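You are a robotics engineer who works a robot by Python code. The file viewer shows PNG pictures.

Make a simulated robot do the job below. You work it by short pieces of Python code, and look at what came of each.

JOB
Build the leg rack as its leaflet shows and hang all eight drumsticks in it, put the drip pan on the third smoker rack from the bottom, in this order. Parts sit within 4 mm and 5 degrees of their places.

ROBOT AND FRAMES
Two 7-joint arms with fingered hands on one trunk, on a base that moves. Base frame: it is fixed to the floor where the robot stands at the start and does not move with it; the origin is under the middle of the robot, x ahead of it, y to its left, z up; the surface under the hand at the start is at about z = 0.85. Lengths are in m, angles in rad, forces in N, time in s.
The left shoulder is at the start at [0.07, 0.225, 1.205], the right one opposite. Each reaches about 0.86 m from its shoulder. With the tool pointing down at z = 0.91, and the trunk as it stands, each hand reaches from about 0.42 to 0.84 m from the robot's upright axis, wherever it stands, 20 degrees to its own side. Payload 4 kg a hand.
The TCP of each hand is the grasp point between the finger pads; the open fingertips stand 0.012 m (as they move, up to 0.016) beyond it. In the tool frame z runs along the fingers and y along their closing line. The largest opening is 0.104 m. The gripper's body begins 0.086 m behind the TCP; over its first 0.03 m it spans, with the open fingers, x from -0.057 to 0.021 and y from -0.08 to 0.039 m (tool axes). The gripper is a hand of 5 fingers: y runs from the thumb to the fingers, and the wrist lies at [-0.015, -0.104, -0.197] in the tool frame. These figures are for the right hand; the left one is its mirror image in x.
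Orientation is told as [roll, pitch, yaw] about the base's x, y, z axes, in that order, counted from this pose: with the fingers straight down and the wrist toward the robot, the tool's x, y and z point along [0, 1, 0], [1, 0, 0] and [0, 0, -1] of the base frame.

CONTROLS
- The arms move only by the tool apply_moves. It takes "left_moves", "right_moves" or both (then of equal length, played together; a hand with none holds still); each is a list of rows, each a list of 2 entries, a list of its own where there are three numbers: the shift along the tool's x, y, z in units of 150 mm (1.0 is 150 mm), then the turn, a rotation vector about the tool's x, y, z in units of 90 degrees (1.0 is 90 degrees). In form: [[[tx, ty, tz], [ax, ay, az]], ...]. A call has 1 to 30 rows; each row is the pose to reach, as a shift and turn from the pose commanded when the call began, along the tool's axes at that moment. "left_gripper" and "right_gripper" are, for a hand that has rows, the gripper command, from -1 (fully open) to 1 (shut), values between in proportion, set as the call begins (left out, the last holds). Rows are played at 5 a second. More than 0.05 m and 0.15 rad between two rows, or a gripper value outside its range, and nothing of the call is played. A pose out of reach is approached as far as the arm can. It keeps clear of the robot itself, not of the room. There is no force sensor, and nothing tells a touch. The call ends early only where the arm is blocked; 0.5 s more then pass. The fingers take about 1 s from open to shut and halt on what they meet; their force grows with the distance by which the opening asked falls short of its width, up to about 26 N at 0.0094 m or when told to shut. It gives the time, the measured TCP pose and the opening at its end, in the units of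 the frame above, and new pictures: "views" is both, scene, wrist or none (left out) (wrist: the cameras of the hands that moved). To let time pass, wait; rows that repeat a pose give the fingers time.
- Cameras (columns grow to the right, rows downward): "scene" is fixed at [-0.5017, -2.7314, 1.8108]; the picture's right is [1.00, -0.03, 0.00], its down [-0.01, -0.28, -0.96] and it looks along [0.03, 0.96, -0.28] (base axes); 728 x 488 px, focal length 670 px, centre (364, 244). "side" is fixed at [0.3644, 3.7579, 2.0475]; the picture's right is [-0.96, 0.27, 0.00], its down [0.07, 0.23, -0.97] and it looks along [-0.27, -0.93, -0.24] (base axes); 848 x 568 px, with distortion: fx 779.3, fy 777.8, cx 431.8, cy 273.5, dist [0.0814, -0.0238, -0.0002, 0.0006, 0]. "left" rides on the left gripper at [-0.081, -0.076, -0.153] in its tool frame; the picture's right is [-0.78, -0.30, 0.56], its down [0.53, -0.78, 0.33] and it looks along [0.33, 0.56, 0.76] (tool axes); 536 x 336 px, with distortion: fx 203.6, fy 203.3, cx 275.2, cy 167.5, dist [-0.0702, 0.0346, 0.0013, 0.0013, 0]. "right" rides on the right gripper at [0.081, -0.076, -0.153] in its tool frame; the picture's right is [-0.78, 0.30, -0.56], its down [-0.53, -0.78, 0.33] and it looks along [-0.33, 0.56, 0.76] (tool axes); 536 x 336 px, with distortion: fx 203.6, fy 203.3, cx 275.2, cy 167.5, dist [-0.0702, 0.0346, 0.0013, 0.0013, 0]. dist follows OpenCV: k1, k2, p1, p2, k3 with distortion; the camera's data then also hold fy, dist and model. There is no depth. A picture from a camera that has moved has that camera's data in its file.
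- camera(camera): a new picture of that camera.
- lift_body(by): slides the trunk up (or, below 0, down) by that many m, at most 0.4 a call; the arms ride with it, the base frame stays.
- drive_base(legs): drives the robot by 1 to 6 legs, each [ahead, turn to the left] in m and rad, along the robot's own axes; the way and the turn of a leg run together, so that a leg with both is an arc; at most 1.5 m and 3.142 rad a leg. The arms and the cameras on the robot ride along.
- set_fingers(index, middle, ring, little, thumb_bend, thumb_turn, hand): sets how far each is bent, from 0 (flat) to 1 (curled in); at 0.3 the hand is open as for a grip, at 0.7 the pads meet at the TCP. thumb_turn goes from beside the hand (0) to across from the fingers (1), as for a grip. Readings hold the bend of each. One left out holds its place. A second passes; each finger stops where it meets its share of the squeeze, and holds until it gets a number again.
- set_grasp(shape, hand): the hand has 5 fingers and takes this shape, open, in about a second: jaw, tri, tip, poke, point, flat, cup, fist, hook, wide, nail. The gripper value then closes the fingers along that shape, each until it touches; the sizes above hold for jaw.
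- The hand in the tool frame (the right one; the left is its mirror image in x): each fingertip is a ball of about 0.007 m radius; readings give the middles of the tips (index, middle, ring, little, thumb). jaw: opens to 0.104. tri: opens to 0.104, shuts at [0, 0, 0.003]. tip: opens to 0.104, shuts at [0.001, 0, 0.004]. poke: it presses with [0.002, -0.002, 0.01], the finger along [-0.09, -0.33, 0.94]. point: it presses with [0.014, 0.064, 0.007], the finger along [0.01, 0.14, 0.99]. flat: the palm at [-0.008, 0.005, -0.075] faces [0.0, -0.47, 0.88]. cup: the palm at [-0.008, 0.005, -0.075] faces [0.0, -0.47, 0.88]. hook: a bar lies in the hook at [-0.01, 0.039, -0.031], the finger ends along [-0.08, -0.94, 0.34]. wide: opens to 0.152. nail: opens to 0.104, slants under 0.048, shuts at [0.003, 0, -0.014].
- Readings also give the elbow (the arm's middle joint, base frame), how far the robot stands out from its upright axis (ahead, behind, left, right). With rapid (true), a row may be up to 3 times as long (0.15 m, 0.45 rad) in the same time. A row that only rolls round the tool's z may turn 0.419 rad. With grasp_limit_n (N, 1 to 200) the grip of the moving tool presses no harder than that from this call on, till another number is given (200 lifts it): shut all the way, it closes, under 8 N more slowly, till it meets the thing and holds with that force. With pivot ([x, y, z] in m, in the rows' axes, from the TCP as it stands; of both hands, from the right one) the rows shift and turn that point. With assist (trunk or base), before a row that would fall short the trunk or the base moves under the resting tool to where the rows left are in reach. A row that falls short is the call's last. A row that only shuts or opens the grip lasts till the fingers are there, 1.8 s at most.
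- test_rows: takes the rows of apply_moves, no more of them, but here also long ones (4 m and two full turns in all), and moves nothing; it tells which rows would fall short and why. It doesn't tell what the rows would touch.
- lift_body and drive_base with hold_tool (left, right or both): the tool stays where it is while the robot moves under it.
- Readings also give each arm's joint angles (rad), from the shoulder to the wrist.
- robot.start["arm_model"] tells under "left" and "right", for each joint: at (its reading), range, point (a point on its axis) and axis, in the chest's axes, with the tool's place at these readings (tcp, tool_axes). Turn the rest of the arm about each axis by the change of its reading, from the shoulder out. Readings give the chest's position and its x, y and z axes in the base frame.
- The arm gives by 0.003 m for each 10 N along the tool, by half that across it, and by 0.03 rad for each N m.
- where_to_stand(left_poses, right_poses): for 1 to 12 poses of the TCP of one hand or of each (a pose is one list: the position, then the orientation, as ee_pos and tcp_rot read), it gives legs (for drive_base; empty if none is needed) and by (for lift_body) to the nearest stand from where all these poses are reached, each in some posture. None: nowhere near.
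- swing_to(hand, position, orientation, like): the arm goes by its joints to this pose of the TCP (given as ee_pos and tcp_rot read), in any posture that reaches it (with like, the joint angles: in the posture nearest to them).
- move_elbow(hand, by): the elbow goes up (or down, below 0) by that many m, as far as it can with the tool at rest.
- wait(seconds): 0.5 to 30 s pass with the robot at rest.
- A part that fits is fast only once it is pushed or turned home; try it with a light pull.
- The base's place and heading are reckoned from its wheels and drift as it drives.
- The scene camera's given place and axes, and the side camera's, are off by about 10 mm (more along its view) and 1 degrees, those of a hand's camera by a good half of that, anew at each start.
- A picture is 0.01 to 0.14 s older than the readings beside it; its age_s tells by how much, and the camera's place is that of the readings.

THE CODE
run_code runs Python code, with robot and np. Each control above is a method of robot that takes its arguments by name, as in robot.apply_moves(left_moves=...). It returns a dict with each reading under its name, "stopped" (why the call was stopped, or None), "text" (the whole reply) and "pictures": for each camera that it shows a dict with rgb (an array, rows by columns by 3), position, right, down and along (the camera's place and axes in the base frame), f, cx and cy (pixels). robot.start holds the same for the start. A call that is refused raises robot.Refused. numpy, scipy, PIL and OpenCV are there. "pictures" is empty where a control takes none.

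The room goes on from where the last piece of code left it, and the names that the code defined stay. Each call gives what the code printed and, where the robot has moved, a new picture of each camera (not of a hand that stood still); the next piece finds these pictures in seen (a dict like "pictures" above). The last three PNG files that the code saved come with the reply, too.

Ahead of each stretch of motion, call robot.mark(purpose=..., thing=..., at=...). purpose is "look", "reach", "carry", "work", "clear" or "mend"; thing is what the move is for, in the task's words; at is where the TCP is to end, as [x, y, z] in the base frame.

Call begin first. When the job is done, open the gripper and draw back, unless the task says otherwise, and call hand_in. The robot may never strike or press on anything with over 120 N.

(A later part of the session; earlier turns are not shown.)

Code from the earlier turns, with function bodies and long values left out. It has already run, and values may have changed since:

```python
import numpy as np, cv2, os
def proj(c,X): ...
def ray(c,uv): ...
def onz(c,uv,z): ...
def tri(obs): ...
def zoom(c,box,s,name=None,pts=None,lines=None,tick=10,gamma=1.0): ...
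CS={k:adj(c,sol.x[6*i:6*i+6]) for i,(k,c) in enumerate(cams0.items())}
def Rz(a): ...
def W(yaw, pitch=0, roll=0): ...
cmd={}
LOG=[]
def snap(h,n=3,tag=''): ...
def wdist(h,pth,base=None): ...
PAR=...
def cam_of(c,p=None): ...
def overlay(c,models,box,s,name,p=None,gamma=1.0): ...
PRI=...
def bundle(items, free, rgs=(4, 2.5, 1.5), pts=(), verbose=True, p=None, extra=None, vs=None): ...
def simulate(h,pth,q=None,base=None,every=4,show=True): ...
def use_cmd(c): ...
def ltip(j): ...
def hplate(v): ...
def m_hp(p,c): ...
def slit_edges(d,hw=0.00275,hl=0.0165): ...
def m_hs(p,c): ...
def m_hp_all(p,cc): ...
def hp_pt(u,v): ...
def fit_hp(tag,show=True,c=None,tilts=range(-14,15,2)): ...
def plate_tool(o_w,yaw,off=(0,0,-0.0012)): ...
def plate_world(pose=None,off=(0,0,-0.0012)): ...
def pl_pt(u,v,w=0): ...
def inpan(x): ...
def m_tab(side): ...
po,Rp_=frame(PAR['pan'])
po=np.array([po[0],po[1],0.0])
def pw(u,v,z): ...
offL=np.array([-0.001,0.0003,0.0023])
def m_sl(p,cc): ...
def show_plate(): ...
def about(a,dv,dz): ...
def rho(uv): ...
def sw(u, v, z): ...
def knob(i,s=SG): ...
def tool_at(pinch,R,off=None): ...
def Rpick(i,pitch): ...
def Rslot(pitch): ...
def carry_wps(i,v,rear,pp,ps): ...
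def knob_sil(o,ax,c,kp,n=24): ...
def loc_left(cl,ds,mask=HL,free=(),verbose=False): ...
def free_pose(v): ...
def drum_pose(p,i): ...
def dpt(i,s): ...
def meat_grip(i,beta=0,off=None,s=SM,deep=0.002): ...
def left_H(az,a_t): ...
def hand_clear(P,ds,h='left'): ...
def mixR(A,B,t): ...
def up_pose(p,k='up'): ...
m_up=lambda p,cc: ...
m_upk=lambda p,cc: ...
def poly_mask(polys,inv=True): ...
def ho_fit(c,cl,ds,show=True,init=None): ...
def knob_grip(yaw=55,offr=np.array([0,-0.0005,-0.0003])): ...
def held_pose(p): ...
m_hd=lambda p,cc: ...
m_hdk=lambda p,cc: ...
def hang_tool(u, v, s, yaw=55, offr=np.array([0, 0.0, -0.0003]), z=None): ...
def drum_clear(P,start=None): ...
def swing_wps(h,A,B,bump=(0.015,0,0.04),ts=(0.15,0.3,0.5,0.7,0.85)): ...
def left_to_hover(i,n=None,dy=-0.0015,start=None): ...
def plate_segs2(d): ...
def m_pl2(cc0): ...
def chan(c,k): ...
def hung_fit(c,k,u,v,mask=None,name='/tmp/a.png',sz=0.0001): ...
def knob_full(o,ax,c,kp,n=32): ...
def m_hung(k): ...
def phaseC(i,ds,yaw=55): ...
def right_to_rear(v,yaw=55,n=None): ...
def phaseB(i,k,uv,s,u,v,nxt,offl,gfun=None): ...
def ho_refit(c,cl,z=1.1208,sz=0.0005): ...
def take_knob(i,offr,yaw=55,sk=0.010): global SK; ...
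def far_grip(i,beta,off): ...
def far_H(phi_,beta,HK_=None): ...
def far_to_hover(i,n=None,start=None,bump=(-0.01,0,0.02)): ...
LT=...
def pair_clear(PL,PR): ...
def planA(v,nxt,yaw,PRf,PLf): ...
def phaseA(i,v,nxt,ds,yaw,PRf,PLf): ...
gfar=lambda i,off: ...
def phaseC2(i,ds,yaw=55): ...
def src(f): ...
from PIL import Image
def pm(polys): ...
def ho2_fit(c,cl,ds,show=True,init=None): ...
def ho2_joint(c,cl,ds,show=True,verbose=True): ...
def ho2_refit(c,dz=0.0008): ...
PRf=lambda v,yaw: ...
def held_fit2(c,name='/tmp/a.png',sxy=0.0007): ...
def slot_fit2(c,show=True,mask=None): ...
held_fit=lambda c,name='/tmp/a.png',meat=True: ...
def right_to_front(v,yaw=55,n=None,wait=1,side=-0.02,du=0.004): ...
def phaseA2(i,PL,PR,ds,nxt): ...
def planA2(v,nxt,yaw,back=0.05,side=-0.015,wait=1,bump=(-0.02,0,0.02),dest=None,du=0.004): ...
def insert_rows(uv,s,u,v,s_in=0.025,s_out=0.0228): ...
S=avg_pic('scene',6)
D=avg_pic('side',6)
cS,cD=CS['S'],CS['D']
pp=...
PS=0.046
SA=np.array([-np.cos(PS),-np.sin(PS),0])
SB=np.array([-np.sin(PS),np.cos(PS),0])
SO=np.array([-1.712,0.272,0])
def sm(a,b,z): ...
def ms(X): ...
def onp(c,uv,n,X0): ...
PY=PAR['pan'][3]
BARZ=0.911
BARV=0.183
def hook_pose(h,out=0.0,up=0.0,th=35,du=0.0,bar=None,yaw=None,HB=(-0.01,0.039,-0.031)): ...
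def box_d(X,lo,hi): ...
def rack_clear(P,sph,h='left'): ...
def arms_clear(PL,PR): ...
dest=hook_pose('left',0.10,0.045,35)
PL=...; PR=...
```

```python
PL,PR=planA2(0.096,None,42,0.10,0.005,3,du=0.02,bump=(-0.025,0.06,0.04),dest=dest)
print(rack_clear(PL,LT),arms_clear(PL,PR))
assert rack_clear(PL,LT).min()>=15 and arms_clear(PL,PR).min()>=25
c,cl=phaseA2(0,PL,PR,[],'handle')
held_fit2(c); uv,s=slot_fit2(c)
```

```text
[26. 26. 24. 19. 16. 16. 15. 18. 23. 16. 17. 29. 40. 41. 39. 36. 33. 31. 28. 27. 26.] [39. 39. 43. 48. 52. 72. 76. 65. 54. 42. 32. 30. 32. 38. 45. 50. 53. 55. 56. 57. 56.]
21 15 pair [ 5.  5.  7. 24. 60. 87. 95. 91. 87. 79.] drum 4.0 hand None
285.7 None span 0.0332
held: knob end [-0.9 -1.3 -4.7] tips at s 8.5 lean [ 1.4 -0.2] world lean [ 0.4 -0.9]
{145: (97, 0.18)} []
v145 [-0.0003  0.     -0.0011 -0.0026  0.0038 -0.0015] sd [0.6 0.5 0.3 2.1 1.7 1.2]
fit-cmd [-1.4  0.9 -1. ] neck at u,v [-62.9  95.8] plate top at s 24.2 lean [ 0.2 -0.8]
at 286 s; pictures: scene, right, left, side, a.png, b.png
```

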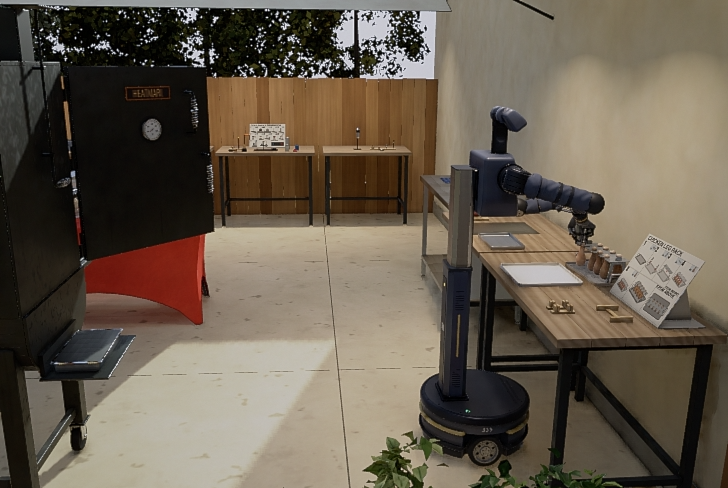

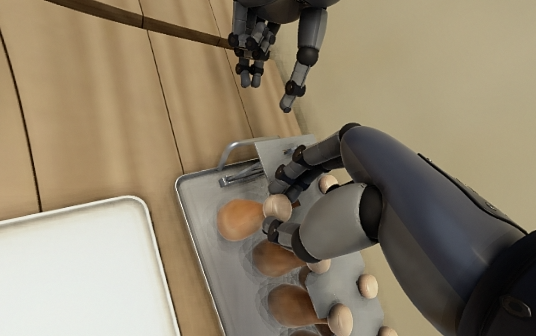

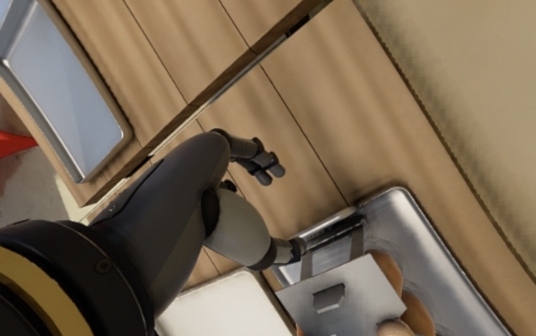

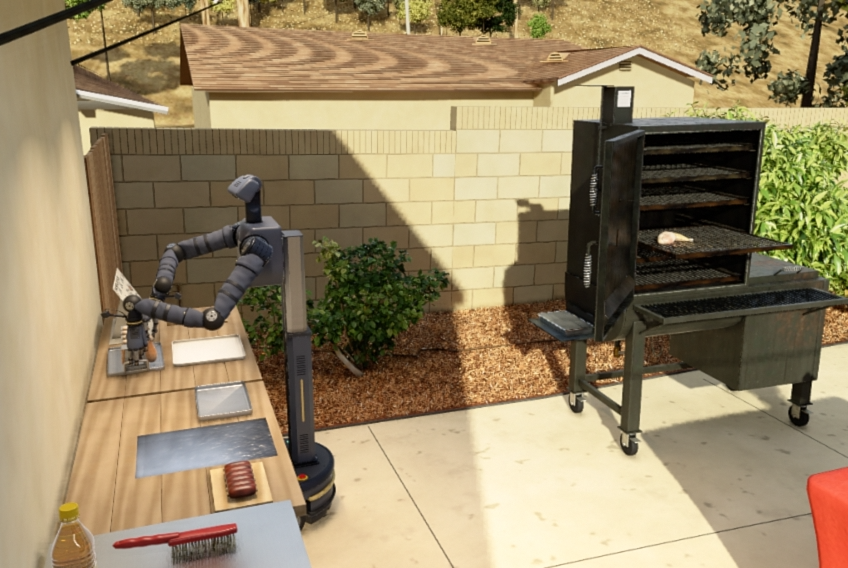

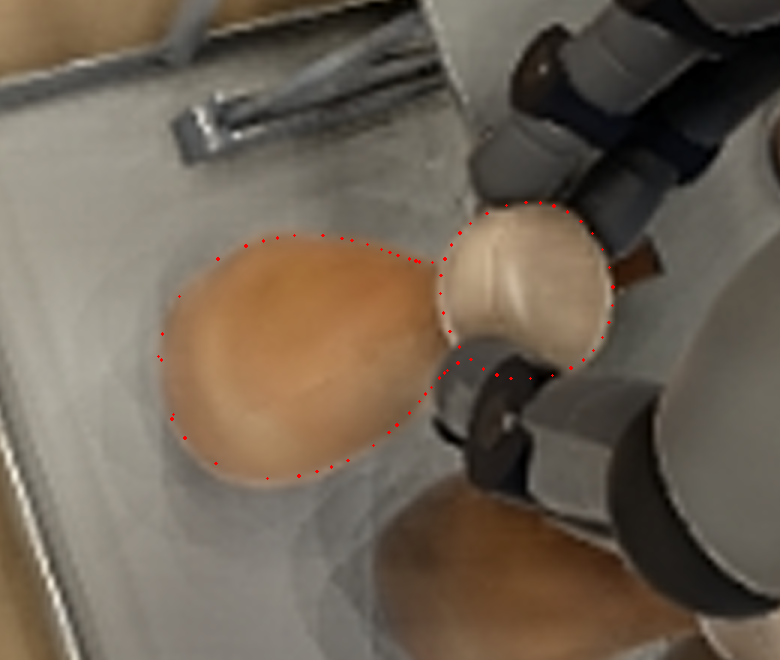

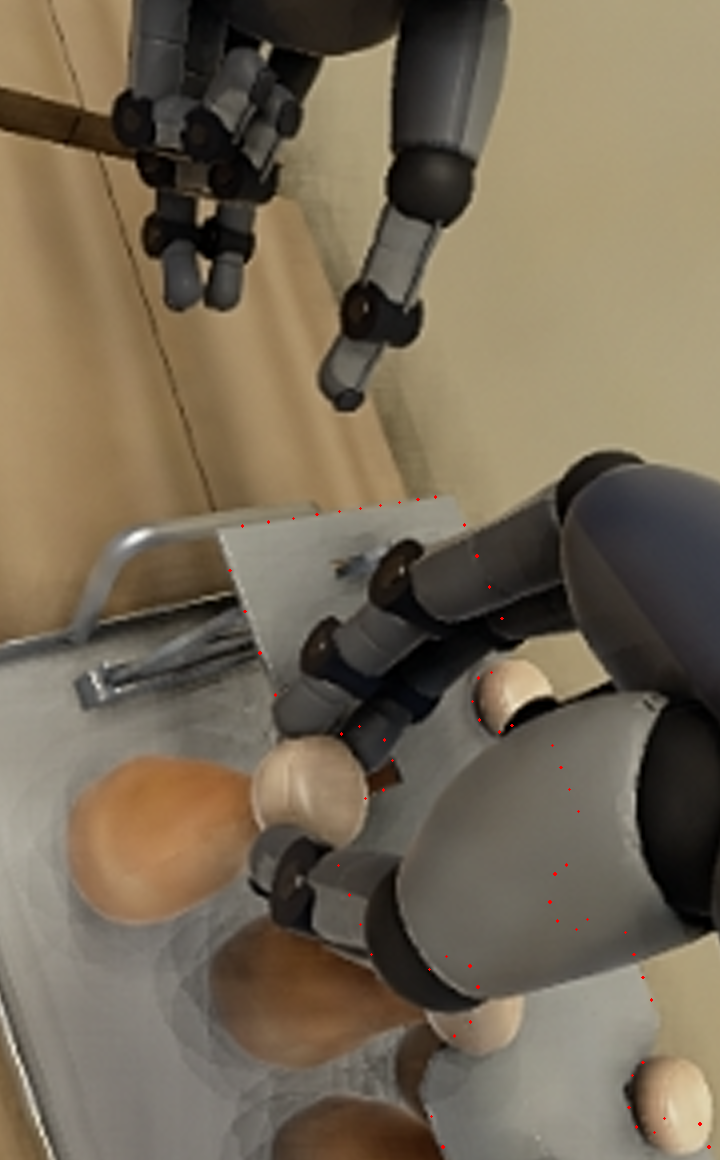

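```python
c=phaseB(0,'k7',uv,s,-0.0306,0.096,None,None)
```

```text
fit-cmd [-1.7  0.4 -0.9] neck at u,v [-31.   95.6] plate top at s 18.4 lean [-0.2 -0.1]
289.0 left [[-0.0084, 0.0361, 0.0046], [0.0077, 0.0359, 0.0043], [0.0, -0.0377, 0.0031]] 0.0605
fit-cmd [-1.6  0.8 -1.1] neck at u,v [-30.4  96. ] plate top at s 17.4 lean [-0.1 -0.1]
k7 [-28.4  96.5   0. ]
at 289 s; pictures: scene, right, side, a.png
```

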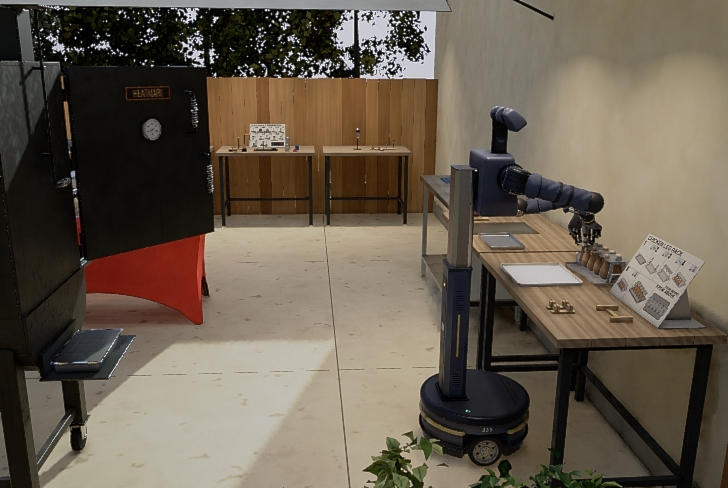

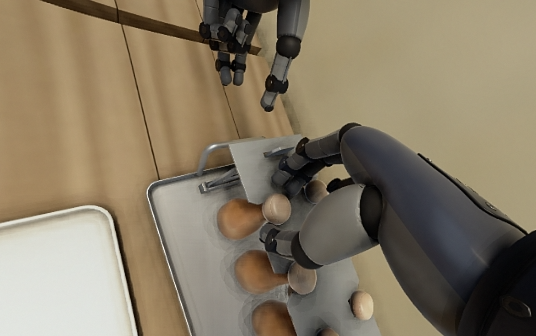

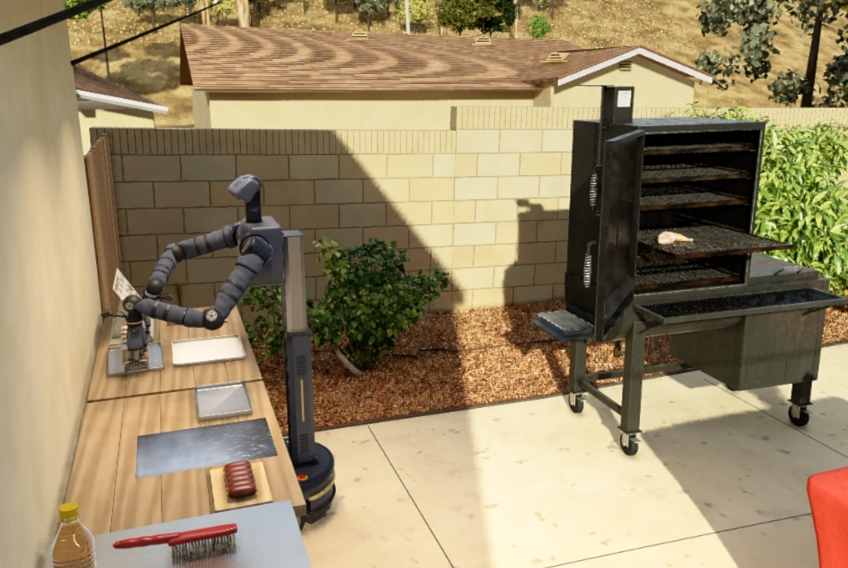

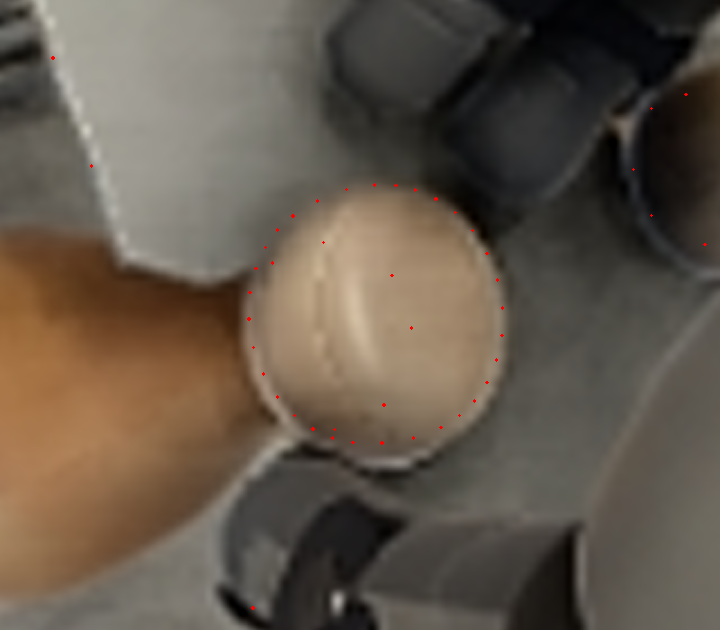

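```python
PAR['k7']=np.array([-0.0284,0.0957,0])
robot.mark(purpose='reach',thing='drip pan',at=list(map(float,hook_pose('left')[0])))
r=robot.set_grasp(shape='hook',hand='left'); last=r
print(r['time_s'],r['left_bend'],r['left_fingertips'],r['left_gripper_width'],r['left_joint angles'],r['left_elbow'])
cl=snap('left',4,'hook L'); cl['id']=len(LOG)-1
c=snap('right',4,'hook L from R'); c['id']=len(LOG)-1; use_cmd(c)
zoom(cl,(130,90,440,336),4,'/tmp/a.png',tick=20,gamma=0.7); zoom(c,(170,0,350,200),6,'/tmp/b.png',tick=20,gamma=0.7)
```

```text
290.6 [0.57, 0.49, 0.56, 0.63, 0.76, 0.15] [[-0.0083, 0.0351, -0.0149], [0.0104, 0.0396, -0.0074], [0.0282, 0.0327, -0.0152], [0.0473, 0.0245, -0.029], [-0.0482, 0.0485, -0.0419]] 0.0399 [0.654, 0.398, -0.431, 1.372, 0.553, -1.859, 1.916] [0.3862, 0.6299, 1.1091]
at 291 s; pictures: scene, left, side, a.png, b.png
```

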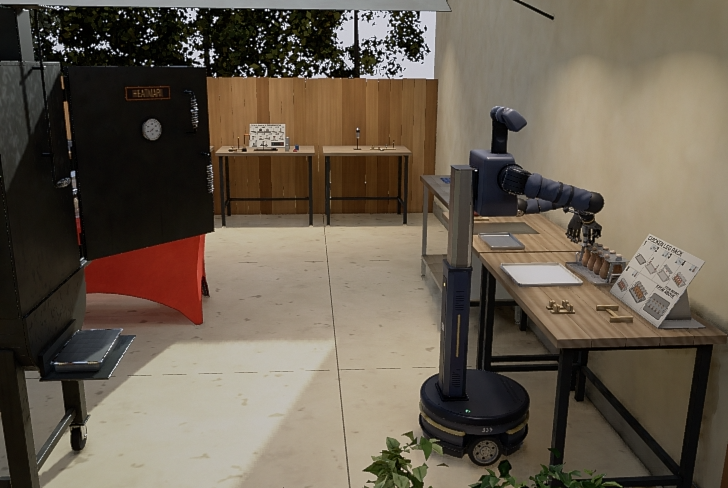

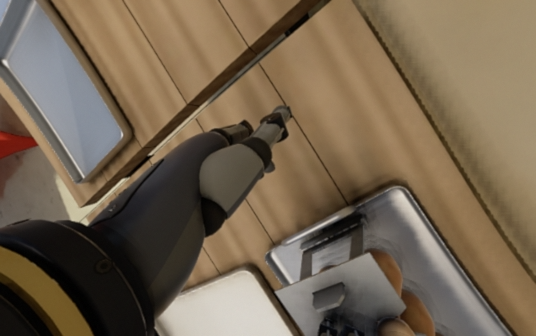

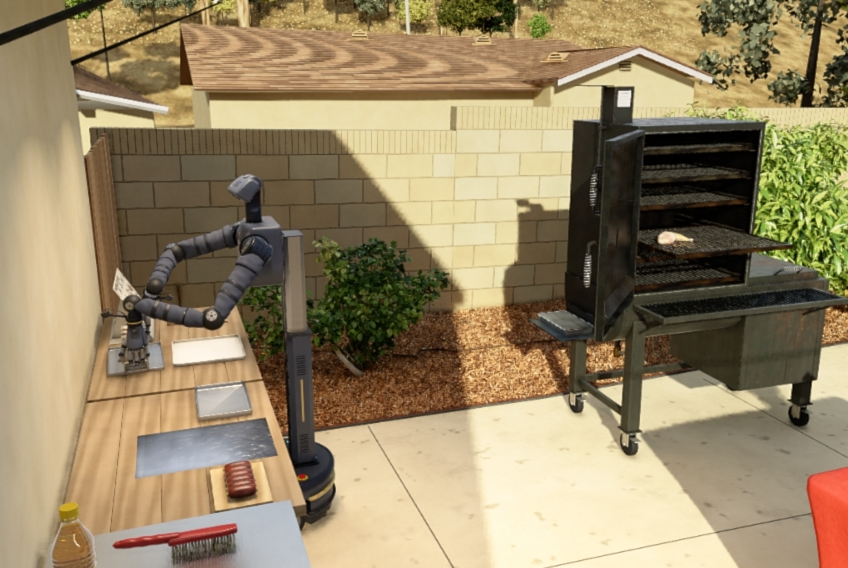

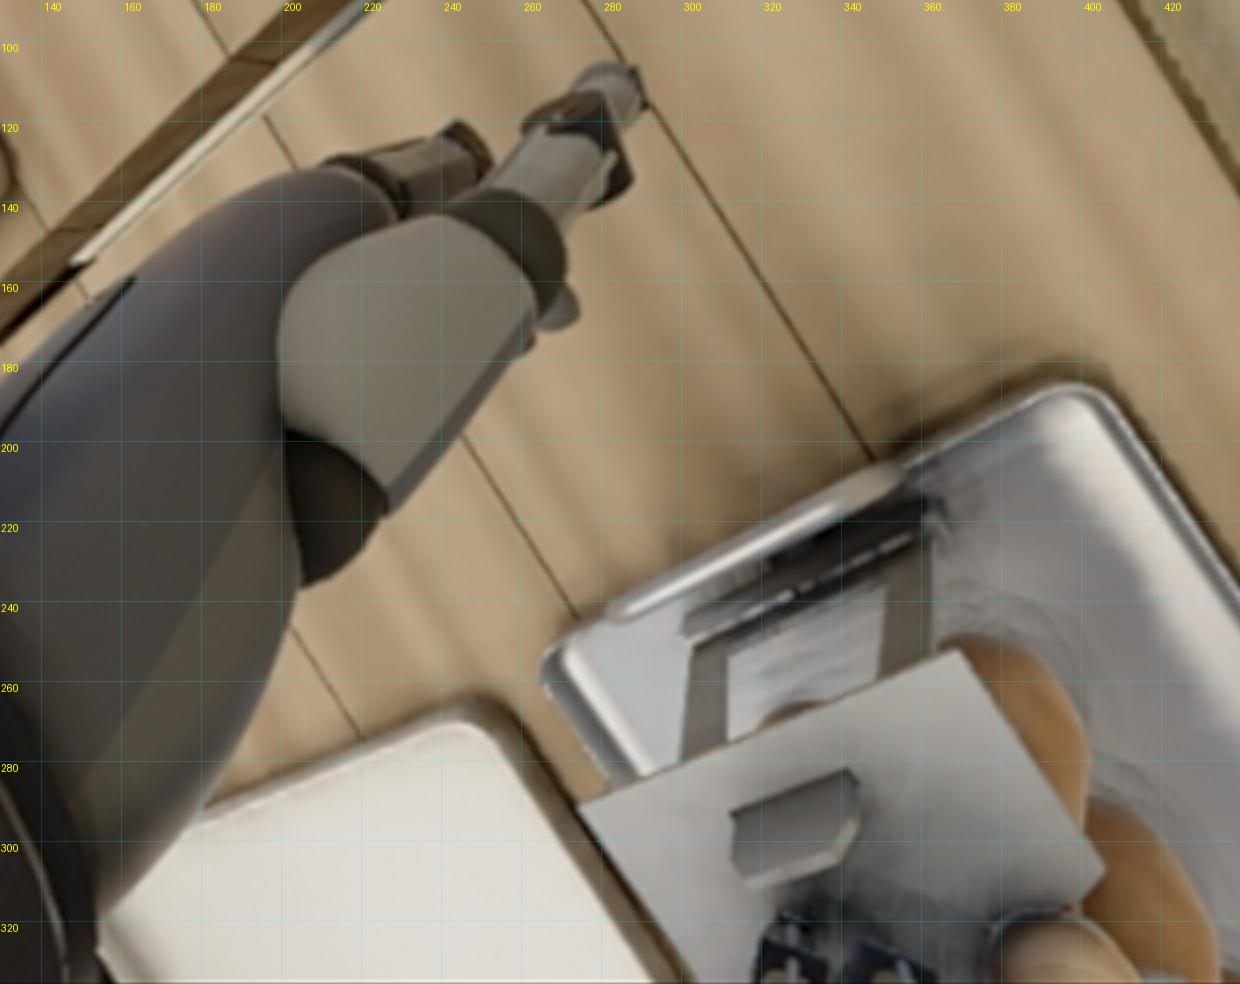

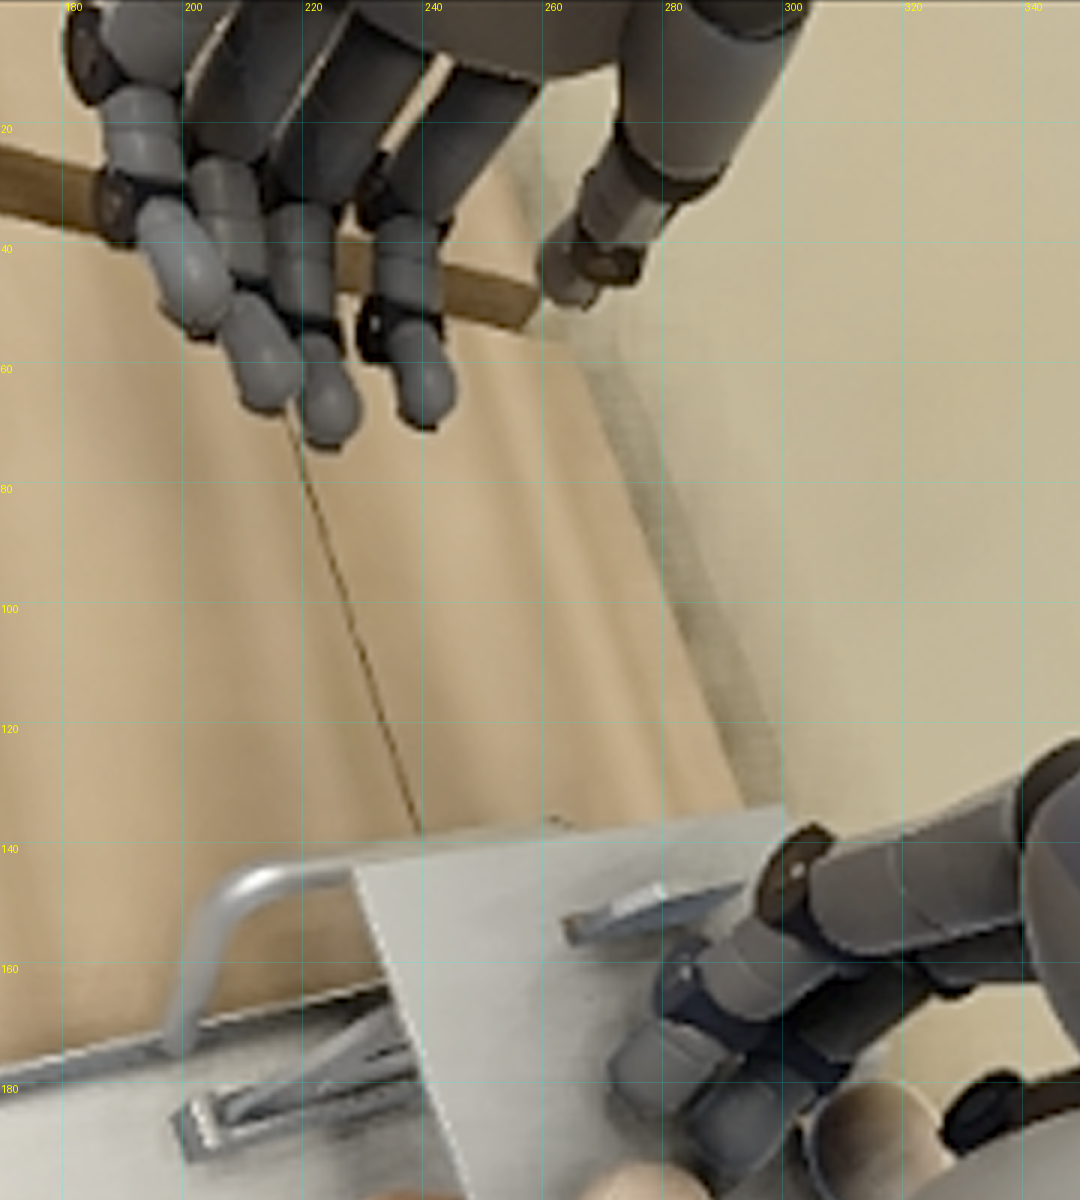

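```python
idx=[(i,l['h'],l['tag']) for i,l in enumerate(LOG) if i>=118]; print(idx)
def sheet(items,name):
    ims=[zoom(LOG[i],box,s,tick=10) for i,box,s in items]; I=Image.new('RGB',(sum(m.width for m in ims),max(m.height for m in ims))); x=0
    for m in ims: I.paste(m,(x,0)); x+=m.width
    I.save(name)
h0=[i for i,h,t in idx if t=='hover 0'][0]; h2=[i for i,h,t in idx if t=='hover 2'][0]; ho=[i for i,h,t in idx if t=='HO d0' and h=='left'][0]; pr=[i for i,h,t in idx if t=='pre d3'][0]; hr=[i for i,h,t in idx if t=='HO d0' and h=='right'][0]
print(h0,h2,ho,pr,hr)
sheet([(h0,(110,30,260,150),5),(ho,(265,30,385,180),5)],'/tmp/a.png')
sheet([(pr,(230,250,360,336),6),(hr,(240,270,330,336),6)],'/tmp/b.png')
zoom(S,(595,225,725,340),9,'/tmp/c.png',tick=10,gamma=0.8)
```

```text
[(118, 'right', 'in d4'), (119, 'right', 'rel d4'), (120, 'left', 'grip d3'), (121, 'left', 'HO d3'), (122, 'right', 'HO d3'), (123, 'right', 'HO2 d3'), (124, 'right', 'pre d3'), (125, 'left', 'hover 2'), (126, 'right', 'in d3'), (127, 'right', 'rel d3'), (128, 'left', 'HO d2'), (129, 'right', 'HO d2'), (130, 'right', 'HO2 d2'), (131, 'right', 'pre d2'), (132, 'left', 'hover 1'), (133, 'right', 'in d2'), (134, 'right', 'rel d2'), (135, 'left', 'HO d1'), (136, 'right', 'HO d1'), (137, 'right', 'HO2 d1'), (138, 'right', 'pre d1'), (139, 'left', 'hover 0'), (140, 'right', 'in d1'), (141, 'right', 'rel d1'), (142, 'left', 'HO d0'), (143, 'right', 'HO d0'), (144, 'right', 'HO2 d0'), (145, 'right', 'pre d0'), (146, 'left', 'hover handle'), (147, 'right', 'in d0'), (148, 'right', 'rel d0'), (149, 'left', 'hook L'), (150, 'right', 'hook L from R')]
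139 125 142 124 143
at 291 s; pictures: a.png, b.png, c.png
```

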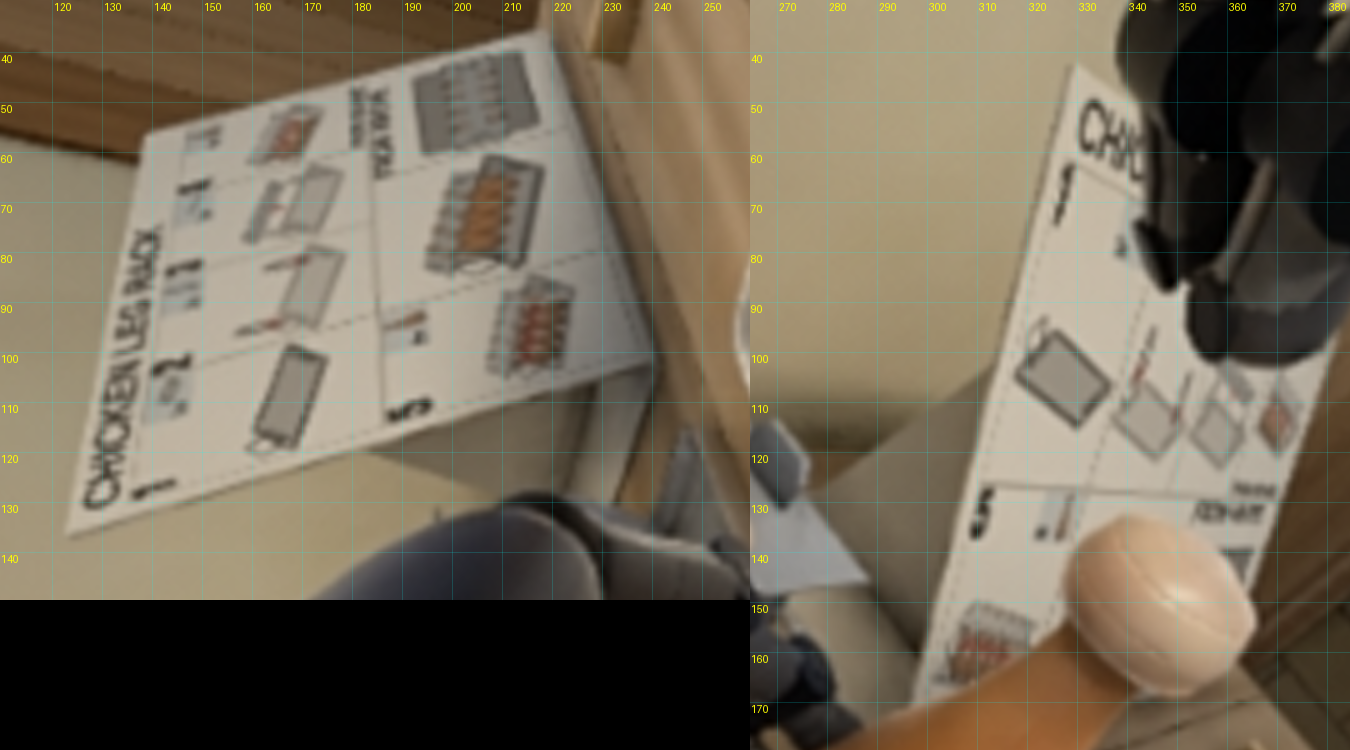

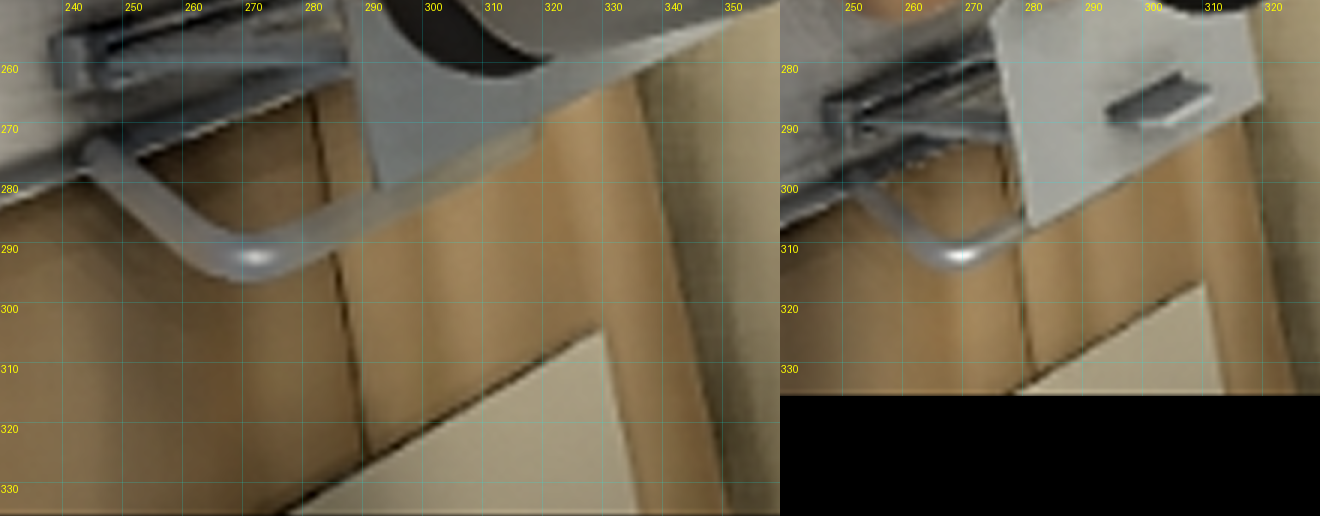

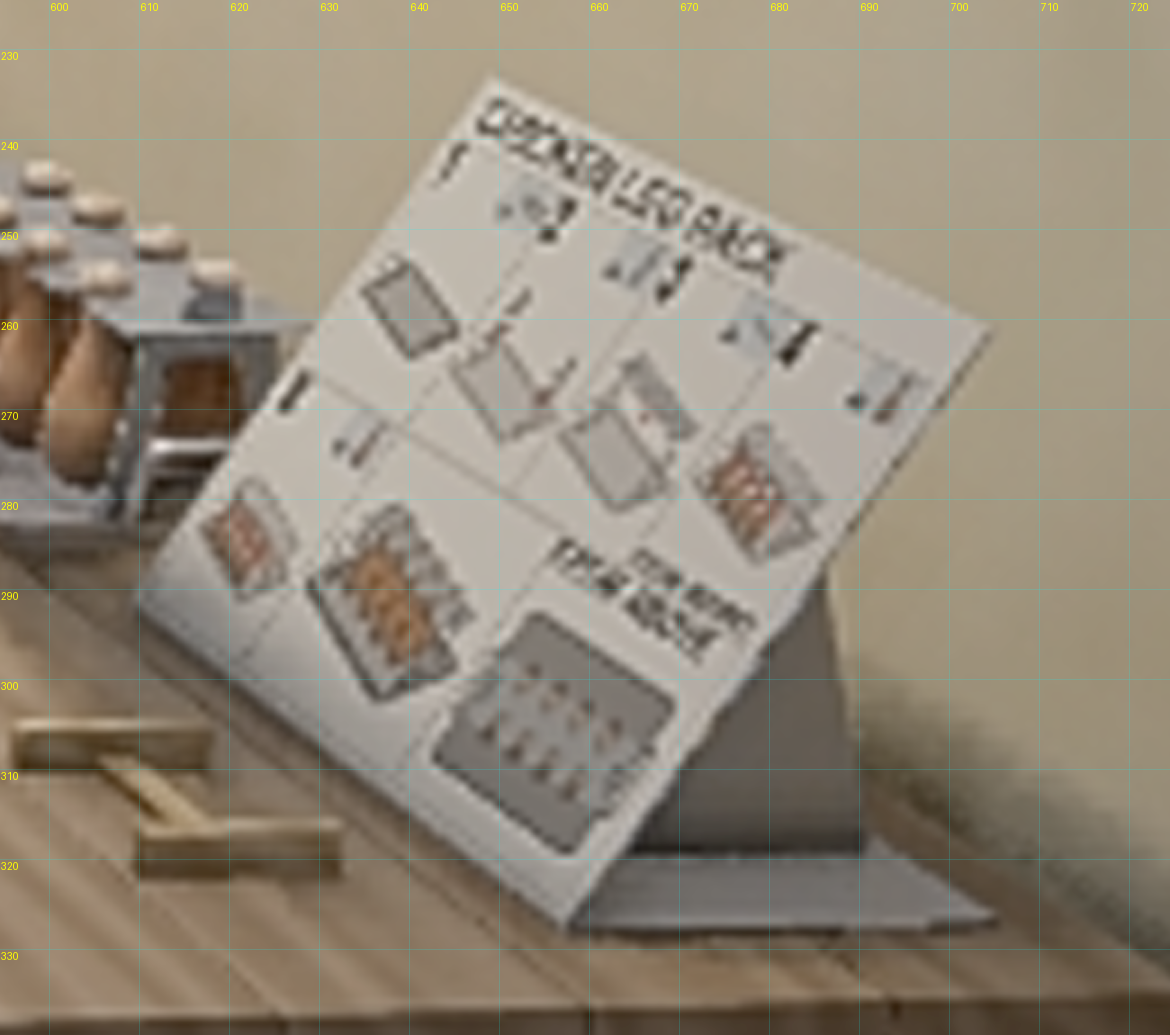

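```python
C=lambda i: cam_of(LOG[i])
inp=lambda X: ((np.asarray(X)-pw(0,0,0))@Rz(PY)).round(4)
print(po,Rp_[:2,:2],pw(0,0,0))
print('rear corner',inp(onz(C(124),(330,304.5),0.855)),inp(onz(C(143),(310,316.5),0.855)),'edge',inp(onz(C(124),(276,335.5),0.855)))
print('front corner',inp(onz(C(139),(240,101),0.854)))
X,e=tri([(C(139),(122.5,137)),(C(142),(329,42))]); print('top',inp(X),e)
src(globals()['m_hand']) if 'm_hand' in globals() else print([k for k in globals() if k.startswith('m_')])
def handle_pts(sg,L=0.04,V=0.183,Z=0.911):
    return np.array([pw(-L,sg*0.167,0.866),pw(-L,sg*V,Z),pw(L,sg*V,Z),pw(L,sg*0.167,0.866)])
ims=[]
for i,box,sg in ((124,(230,250,340,320),-1),(143,(235,275,325,335),-1),(131,(205,55,275,125),1),(138,(205,90,275,160),1),(149,(270,190,380,260),1),(150,(185,120,285,190),1)):
    ims.append(zoom(LOG[i],box,5,tick=0,lines=[proj(C(i),handle_pts(sg))]))
I=Image.new('RGB',(1400,700)); x=0
for m in ims[:3]: I.paste(m,(x,0)); x+=m.width
x=0
for m in ims[3:]: I.paste(m,(x,350)); x+=m.width
I.save('/tmp/a.png')
```

```text
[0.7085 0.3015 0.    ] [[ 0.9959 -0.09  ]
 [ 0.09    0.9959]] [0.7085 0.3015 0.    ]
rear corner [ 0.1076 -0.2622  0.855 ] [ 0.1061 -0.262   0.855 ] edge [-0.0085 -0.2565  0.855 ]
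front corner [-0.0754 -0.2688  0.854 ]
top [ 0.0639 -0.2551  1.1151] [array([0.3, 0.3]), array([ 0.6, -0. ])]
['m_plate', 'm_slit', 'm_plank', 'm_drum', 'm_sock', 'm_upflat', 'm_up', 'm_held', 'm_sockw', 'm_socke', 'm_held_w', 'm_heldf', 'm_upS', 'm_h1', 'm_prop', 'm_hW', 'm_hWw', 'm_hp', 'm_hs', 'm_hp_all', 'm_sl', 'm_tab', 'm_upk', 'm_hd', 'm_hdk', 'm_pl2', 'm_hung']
at 291 s; pictures: a.png
```

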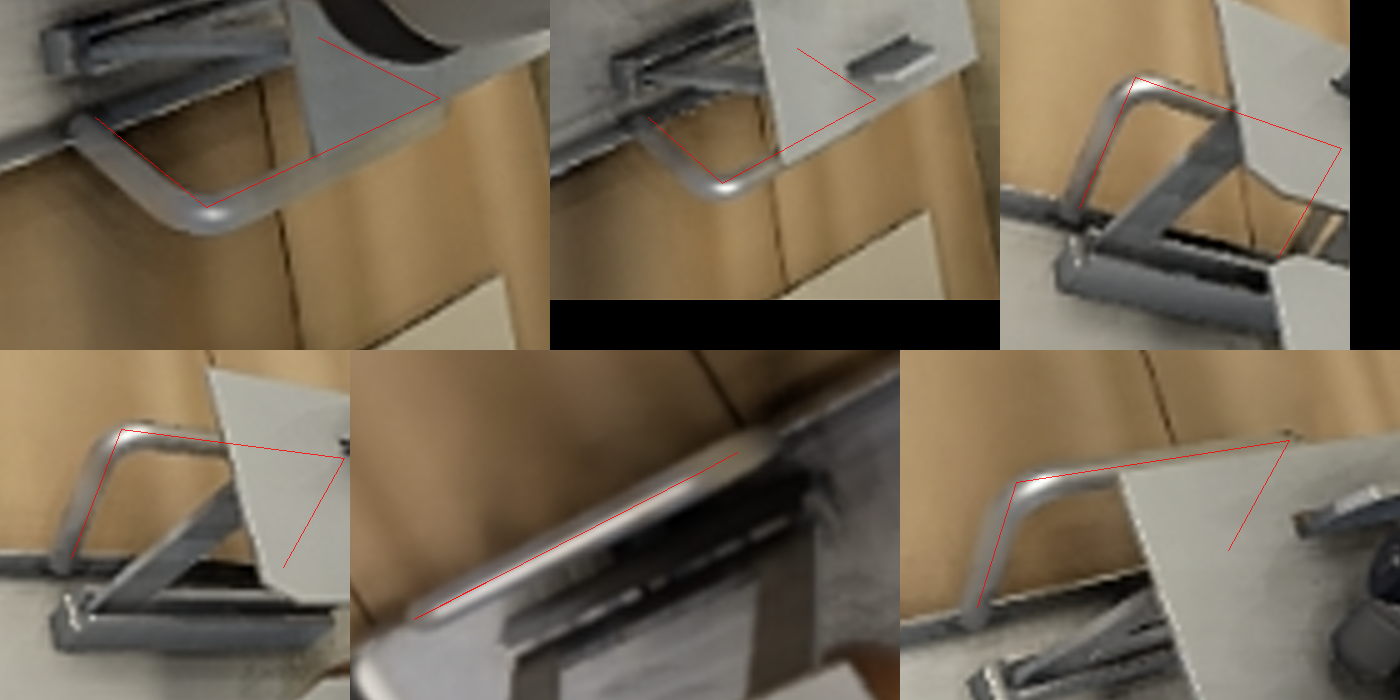

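```python
r=robot.set_fingers(little=0.18,hand='left'); last=r
print(r['time_s'],r['left_bend'],r['left_fingertips'],r['left_shape'])
c=snap('right',4,'hook L from R 2'); c['id']=len(LOG)-1; use_cmd(c); PAR['v%d'%c['id']]=PAR['v148'].copy(); PAR['v150']=PAR['v148'].copy()
def tube(P,r,cc):
    T=np.gradient(P,axis=0); T/=np.linalg.norm(T,axis=1)[:,None]; v=P-cc['position']; N=np.cross(T,v); N/=np.linalg.norm(N,axis=1)[:,None]
    A=np.r_[P+r*N,P-r*N]; NN=np.r_[N,-N]; return A,A+0.001*NN,A+0.001*np.r_[T,T]
def m_handle(sg,part='all'):
    def f(p,cc):
        L,V,Z,V0,r,du,dv=p['hdl']; out=[]
        segs=[[(-L,V0+(V-V0)*t,0.866+(Z-0.866)*t) for t in np.linspace(0.15,0.7,7)],[(u,V,Z) for u in np.linspace(-L+0.012,(-0.018 if part=='near' else L-0.012),4 if part=='near' else 14)]]
        for s_ in segs: out.append(tube(np.array([pw(u+du,sg*v+dv,z) for u,v,z in s_]),r,cc))
        return [np.concatenate([o[k] for o in out]) for k in range(3)]
    return f
PAR['hdl']=np.array([0.045,0.184,0.909,0.167,0.004,0,0]); PRI['hdl']=(PAR['hdl'].copy(),np.array([0.005,0.005,0.005,0.005,0.001,0.001,0.001]))
inv=lambda c_: c_.__setitem__('ch_nrb',-chan(c_,'rb'))
its=[(124,-1,'all'),(126,-1,'near'),(127,-1,'near'),(143,-1,'near'),(131,1,'near'),(133,1,'near'),(138,1,'near'),(140,1,'near'),(124,1,'near'),(145,1,'near'),(148,1,'near')]
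for i,_,_ in its: inv(LOG[i])
bundle([(LOG[i],m_handle(sg,pt_),'nrb','in',3,0.6,None) for i,sg,pt_ in its],['hdl'],rgs=(4,2.5,2))
ims=[overlay(LOG[i],[m_handle(sg)],box,5,None) for i,box,sg in ((124,(230,250,340,320),-1),(143,(235,275,325,335),-1),(131,(205,55,275,125),1),(138,(205,90,275,160),1),(149,(270,190,380,260),1),(150,(185,120,285,190),1))]
I=Image.new('RGB',(1400,700)); x=0
for m in ims[:3]: I.paste(m,(x,0)); x+=m.width
x=0
for m in ims[3:]: I.paste(m,(x,350)); x+=m.width
I.save('/tmp/a.png')
FL={'index':[(0.008,0.027,-0.069),(0.008,0.060,-0.044),(0.008,0.052,-0.021),(0.008,0.035,-0.015)],'middle':[(-0.0105,0.033,-0.065),(-0.0105,0.066,-0.04),(-0.0105,0.057,-0.015),(-0.0105,0.0396,-0.008)],'ring':[(-0.027,0.025,-0.07),(-0.028,0.058,-0.045),(-0.028,0.05,-0.021),(-0.028,0.033,-0.015)]}
p,R=cmd['left']; p=p+offL
zoom(c,(150,0,330,110),7,'/tmp/b.png',tick=10,gamma=0.7,lines=[proj(cam_of(c),p+(np.array(v)*[-1,1,1])@R.T) for v in FL.values()],pts=proj(cam_of(c),p+np.array(r['left_fingertips'])@R.T))
```

```text
291.9 [0.6, 0.53, 0.57, 0.64, 0.76, 0.14] [[-0.0074, 0.0328, -0.0173], [0.0098, 0.0367, -0.0098], [0.028, 0.0322, -0.0162], [0.0455, 0.0232, -0.0256], [-0.0496, 0.048, -0.0411]] fingers
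{124: (56, 0.39), 126: (22, 0.42), 127: (22, 0.49), 143: (22, 0.1), 131: (22, 0.67), 133: (22, 0.62), 138: (22, 0.44), 140: (22, 0.42), 145: (22, 0.24), 148: (22, 0.16)} []
hdl [ 0.043   0.1847  0.9099  0.1699  0.0037  0.0001 -0.0015] sd [1.  0.2 0.4 0.5 0.1 1.  0.1]
at 292 s; pictures: scene, left, side, a.png, b.png
```

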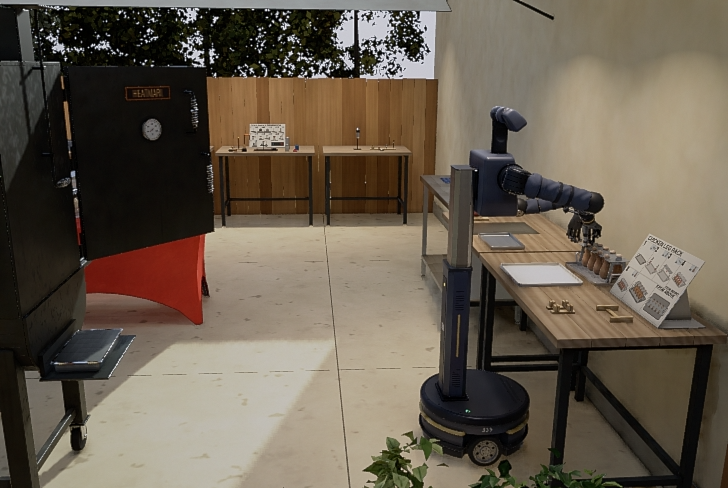

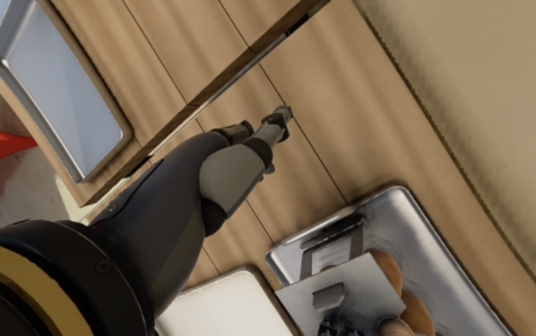

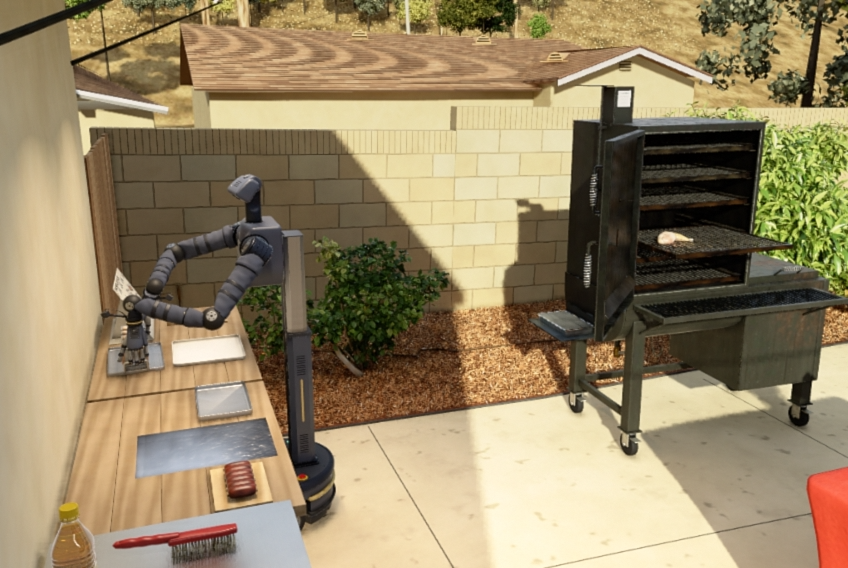

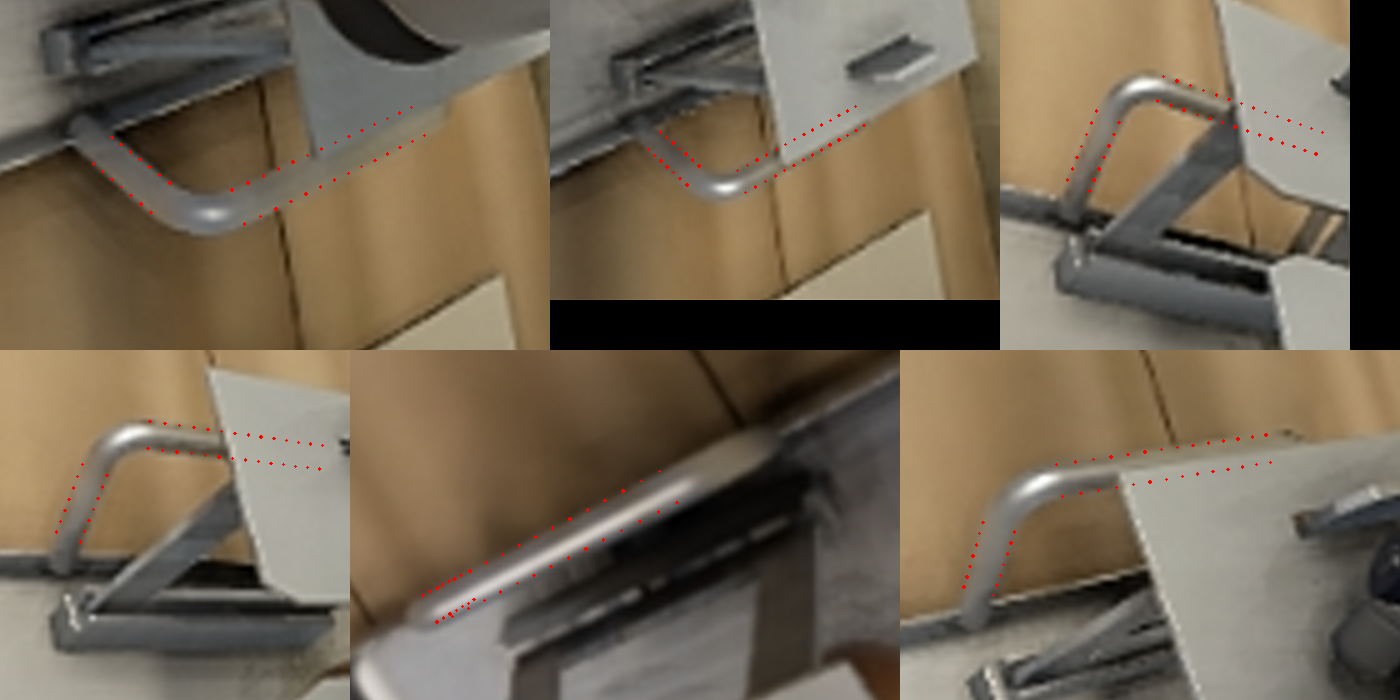

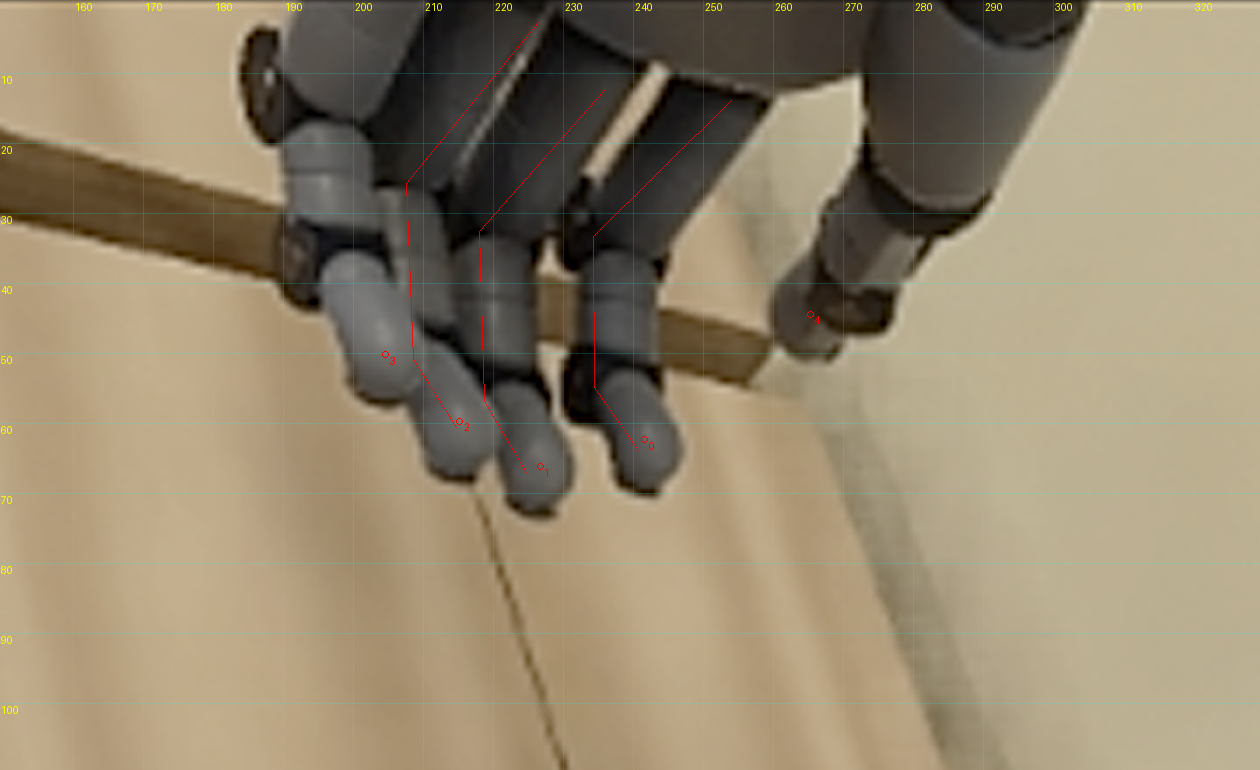

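```python
print(last['text'][:1500])
c2=snap('right',2,'tmp'); c2['id']=len(LOG)-1
zoom(c2,(150,0,330,110),6,'/tmp/b.png',tick=10,gamma=0.7)
```

```text
time_s: 291.9
left_ee_pos: [0.6957, 0.5341, 0.9559]
left_tcp_rot: [0.0, 0.612, 1.659]
left_gripper_width: 0.0352
left_shape: fingers
left_bend: [0.6, 0.53, 0.57, 0.64, 0.76, 0.14]
left_fingertips: [[-0.0074, 0.0328, -0.0173], [0.0098, 0.0367, -0.0098], [0.028, 0.0322, -0.0162], [0.0455, 0.0232, -0.0256], [-0.0496, 0.048, -0.0411]]
left_joint angles: [0.654, 0.398, -0.431, 1.372, 0.553, -1.859, 1.916]
left_elbow: [0.3862, 0.6299, 1.1091]
right_ee_pos: [0.6728, 0.3949, 0.9767]
right_tcp_rot: [-0.023, -0.001, 0.822]
right_gripper_width: 0.0361
right_shape: tri
right_bend: [0.56, 0.56, 0.95, 0.96, 0.56, 1.0]
right_fingertips: [[0.009, 0.0255, 0.0035], [-0.0097, 0.0244, 0.0037], [-0.0253, -0.0072, -0.0552], [-0.0353, -0.0085, -0.0628], [0.0001, -0.0256, 0.0031]]
right_joint angles: [1.318, 0.19, -1.751, 1.456, 0.871, -0.817, 0.777]
right_elbow: [0.5318, 0.0194, 1.2529]
trunk travel left (down, up): [-0.837, 0.103]
robot x, y, heading: [0.1272, 0.2723, 0.049]
stands out: [0.638, 0.27, 0.419, 0.335]
chest position: [0.131, 0.2709, 1.3412]
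chest axes: [[0.9986, 0.0522, -0.0002], [-0.0522, 0.9986, -0.0001], [0.0002, 0.0001, 1.0]]
at 292 s; pictures: b.png
```

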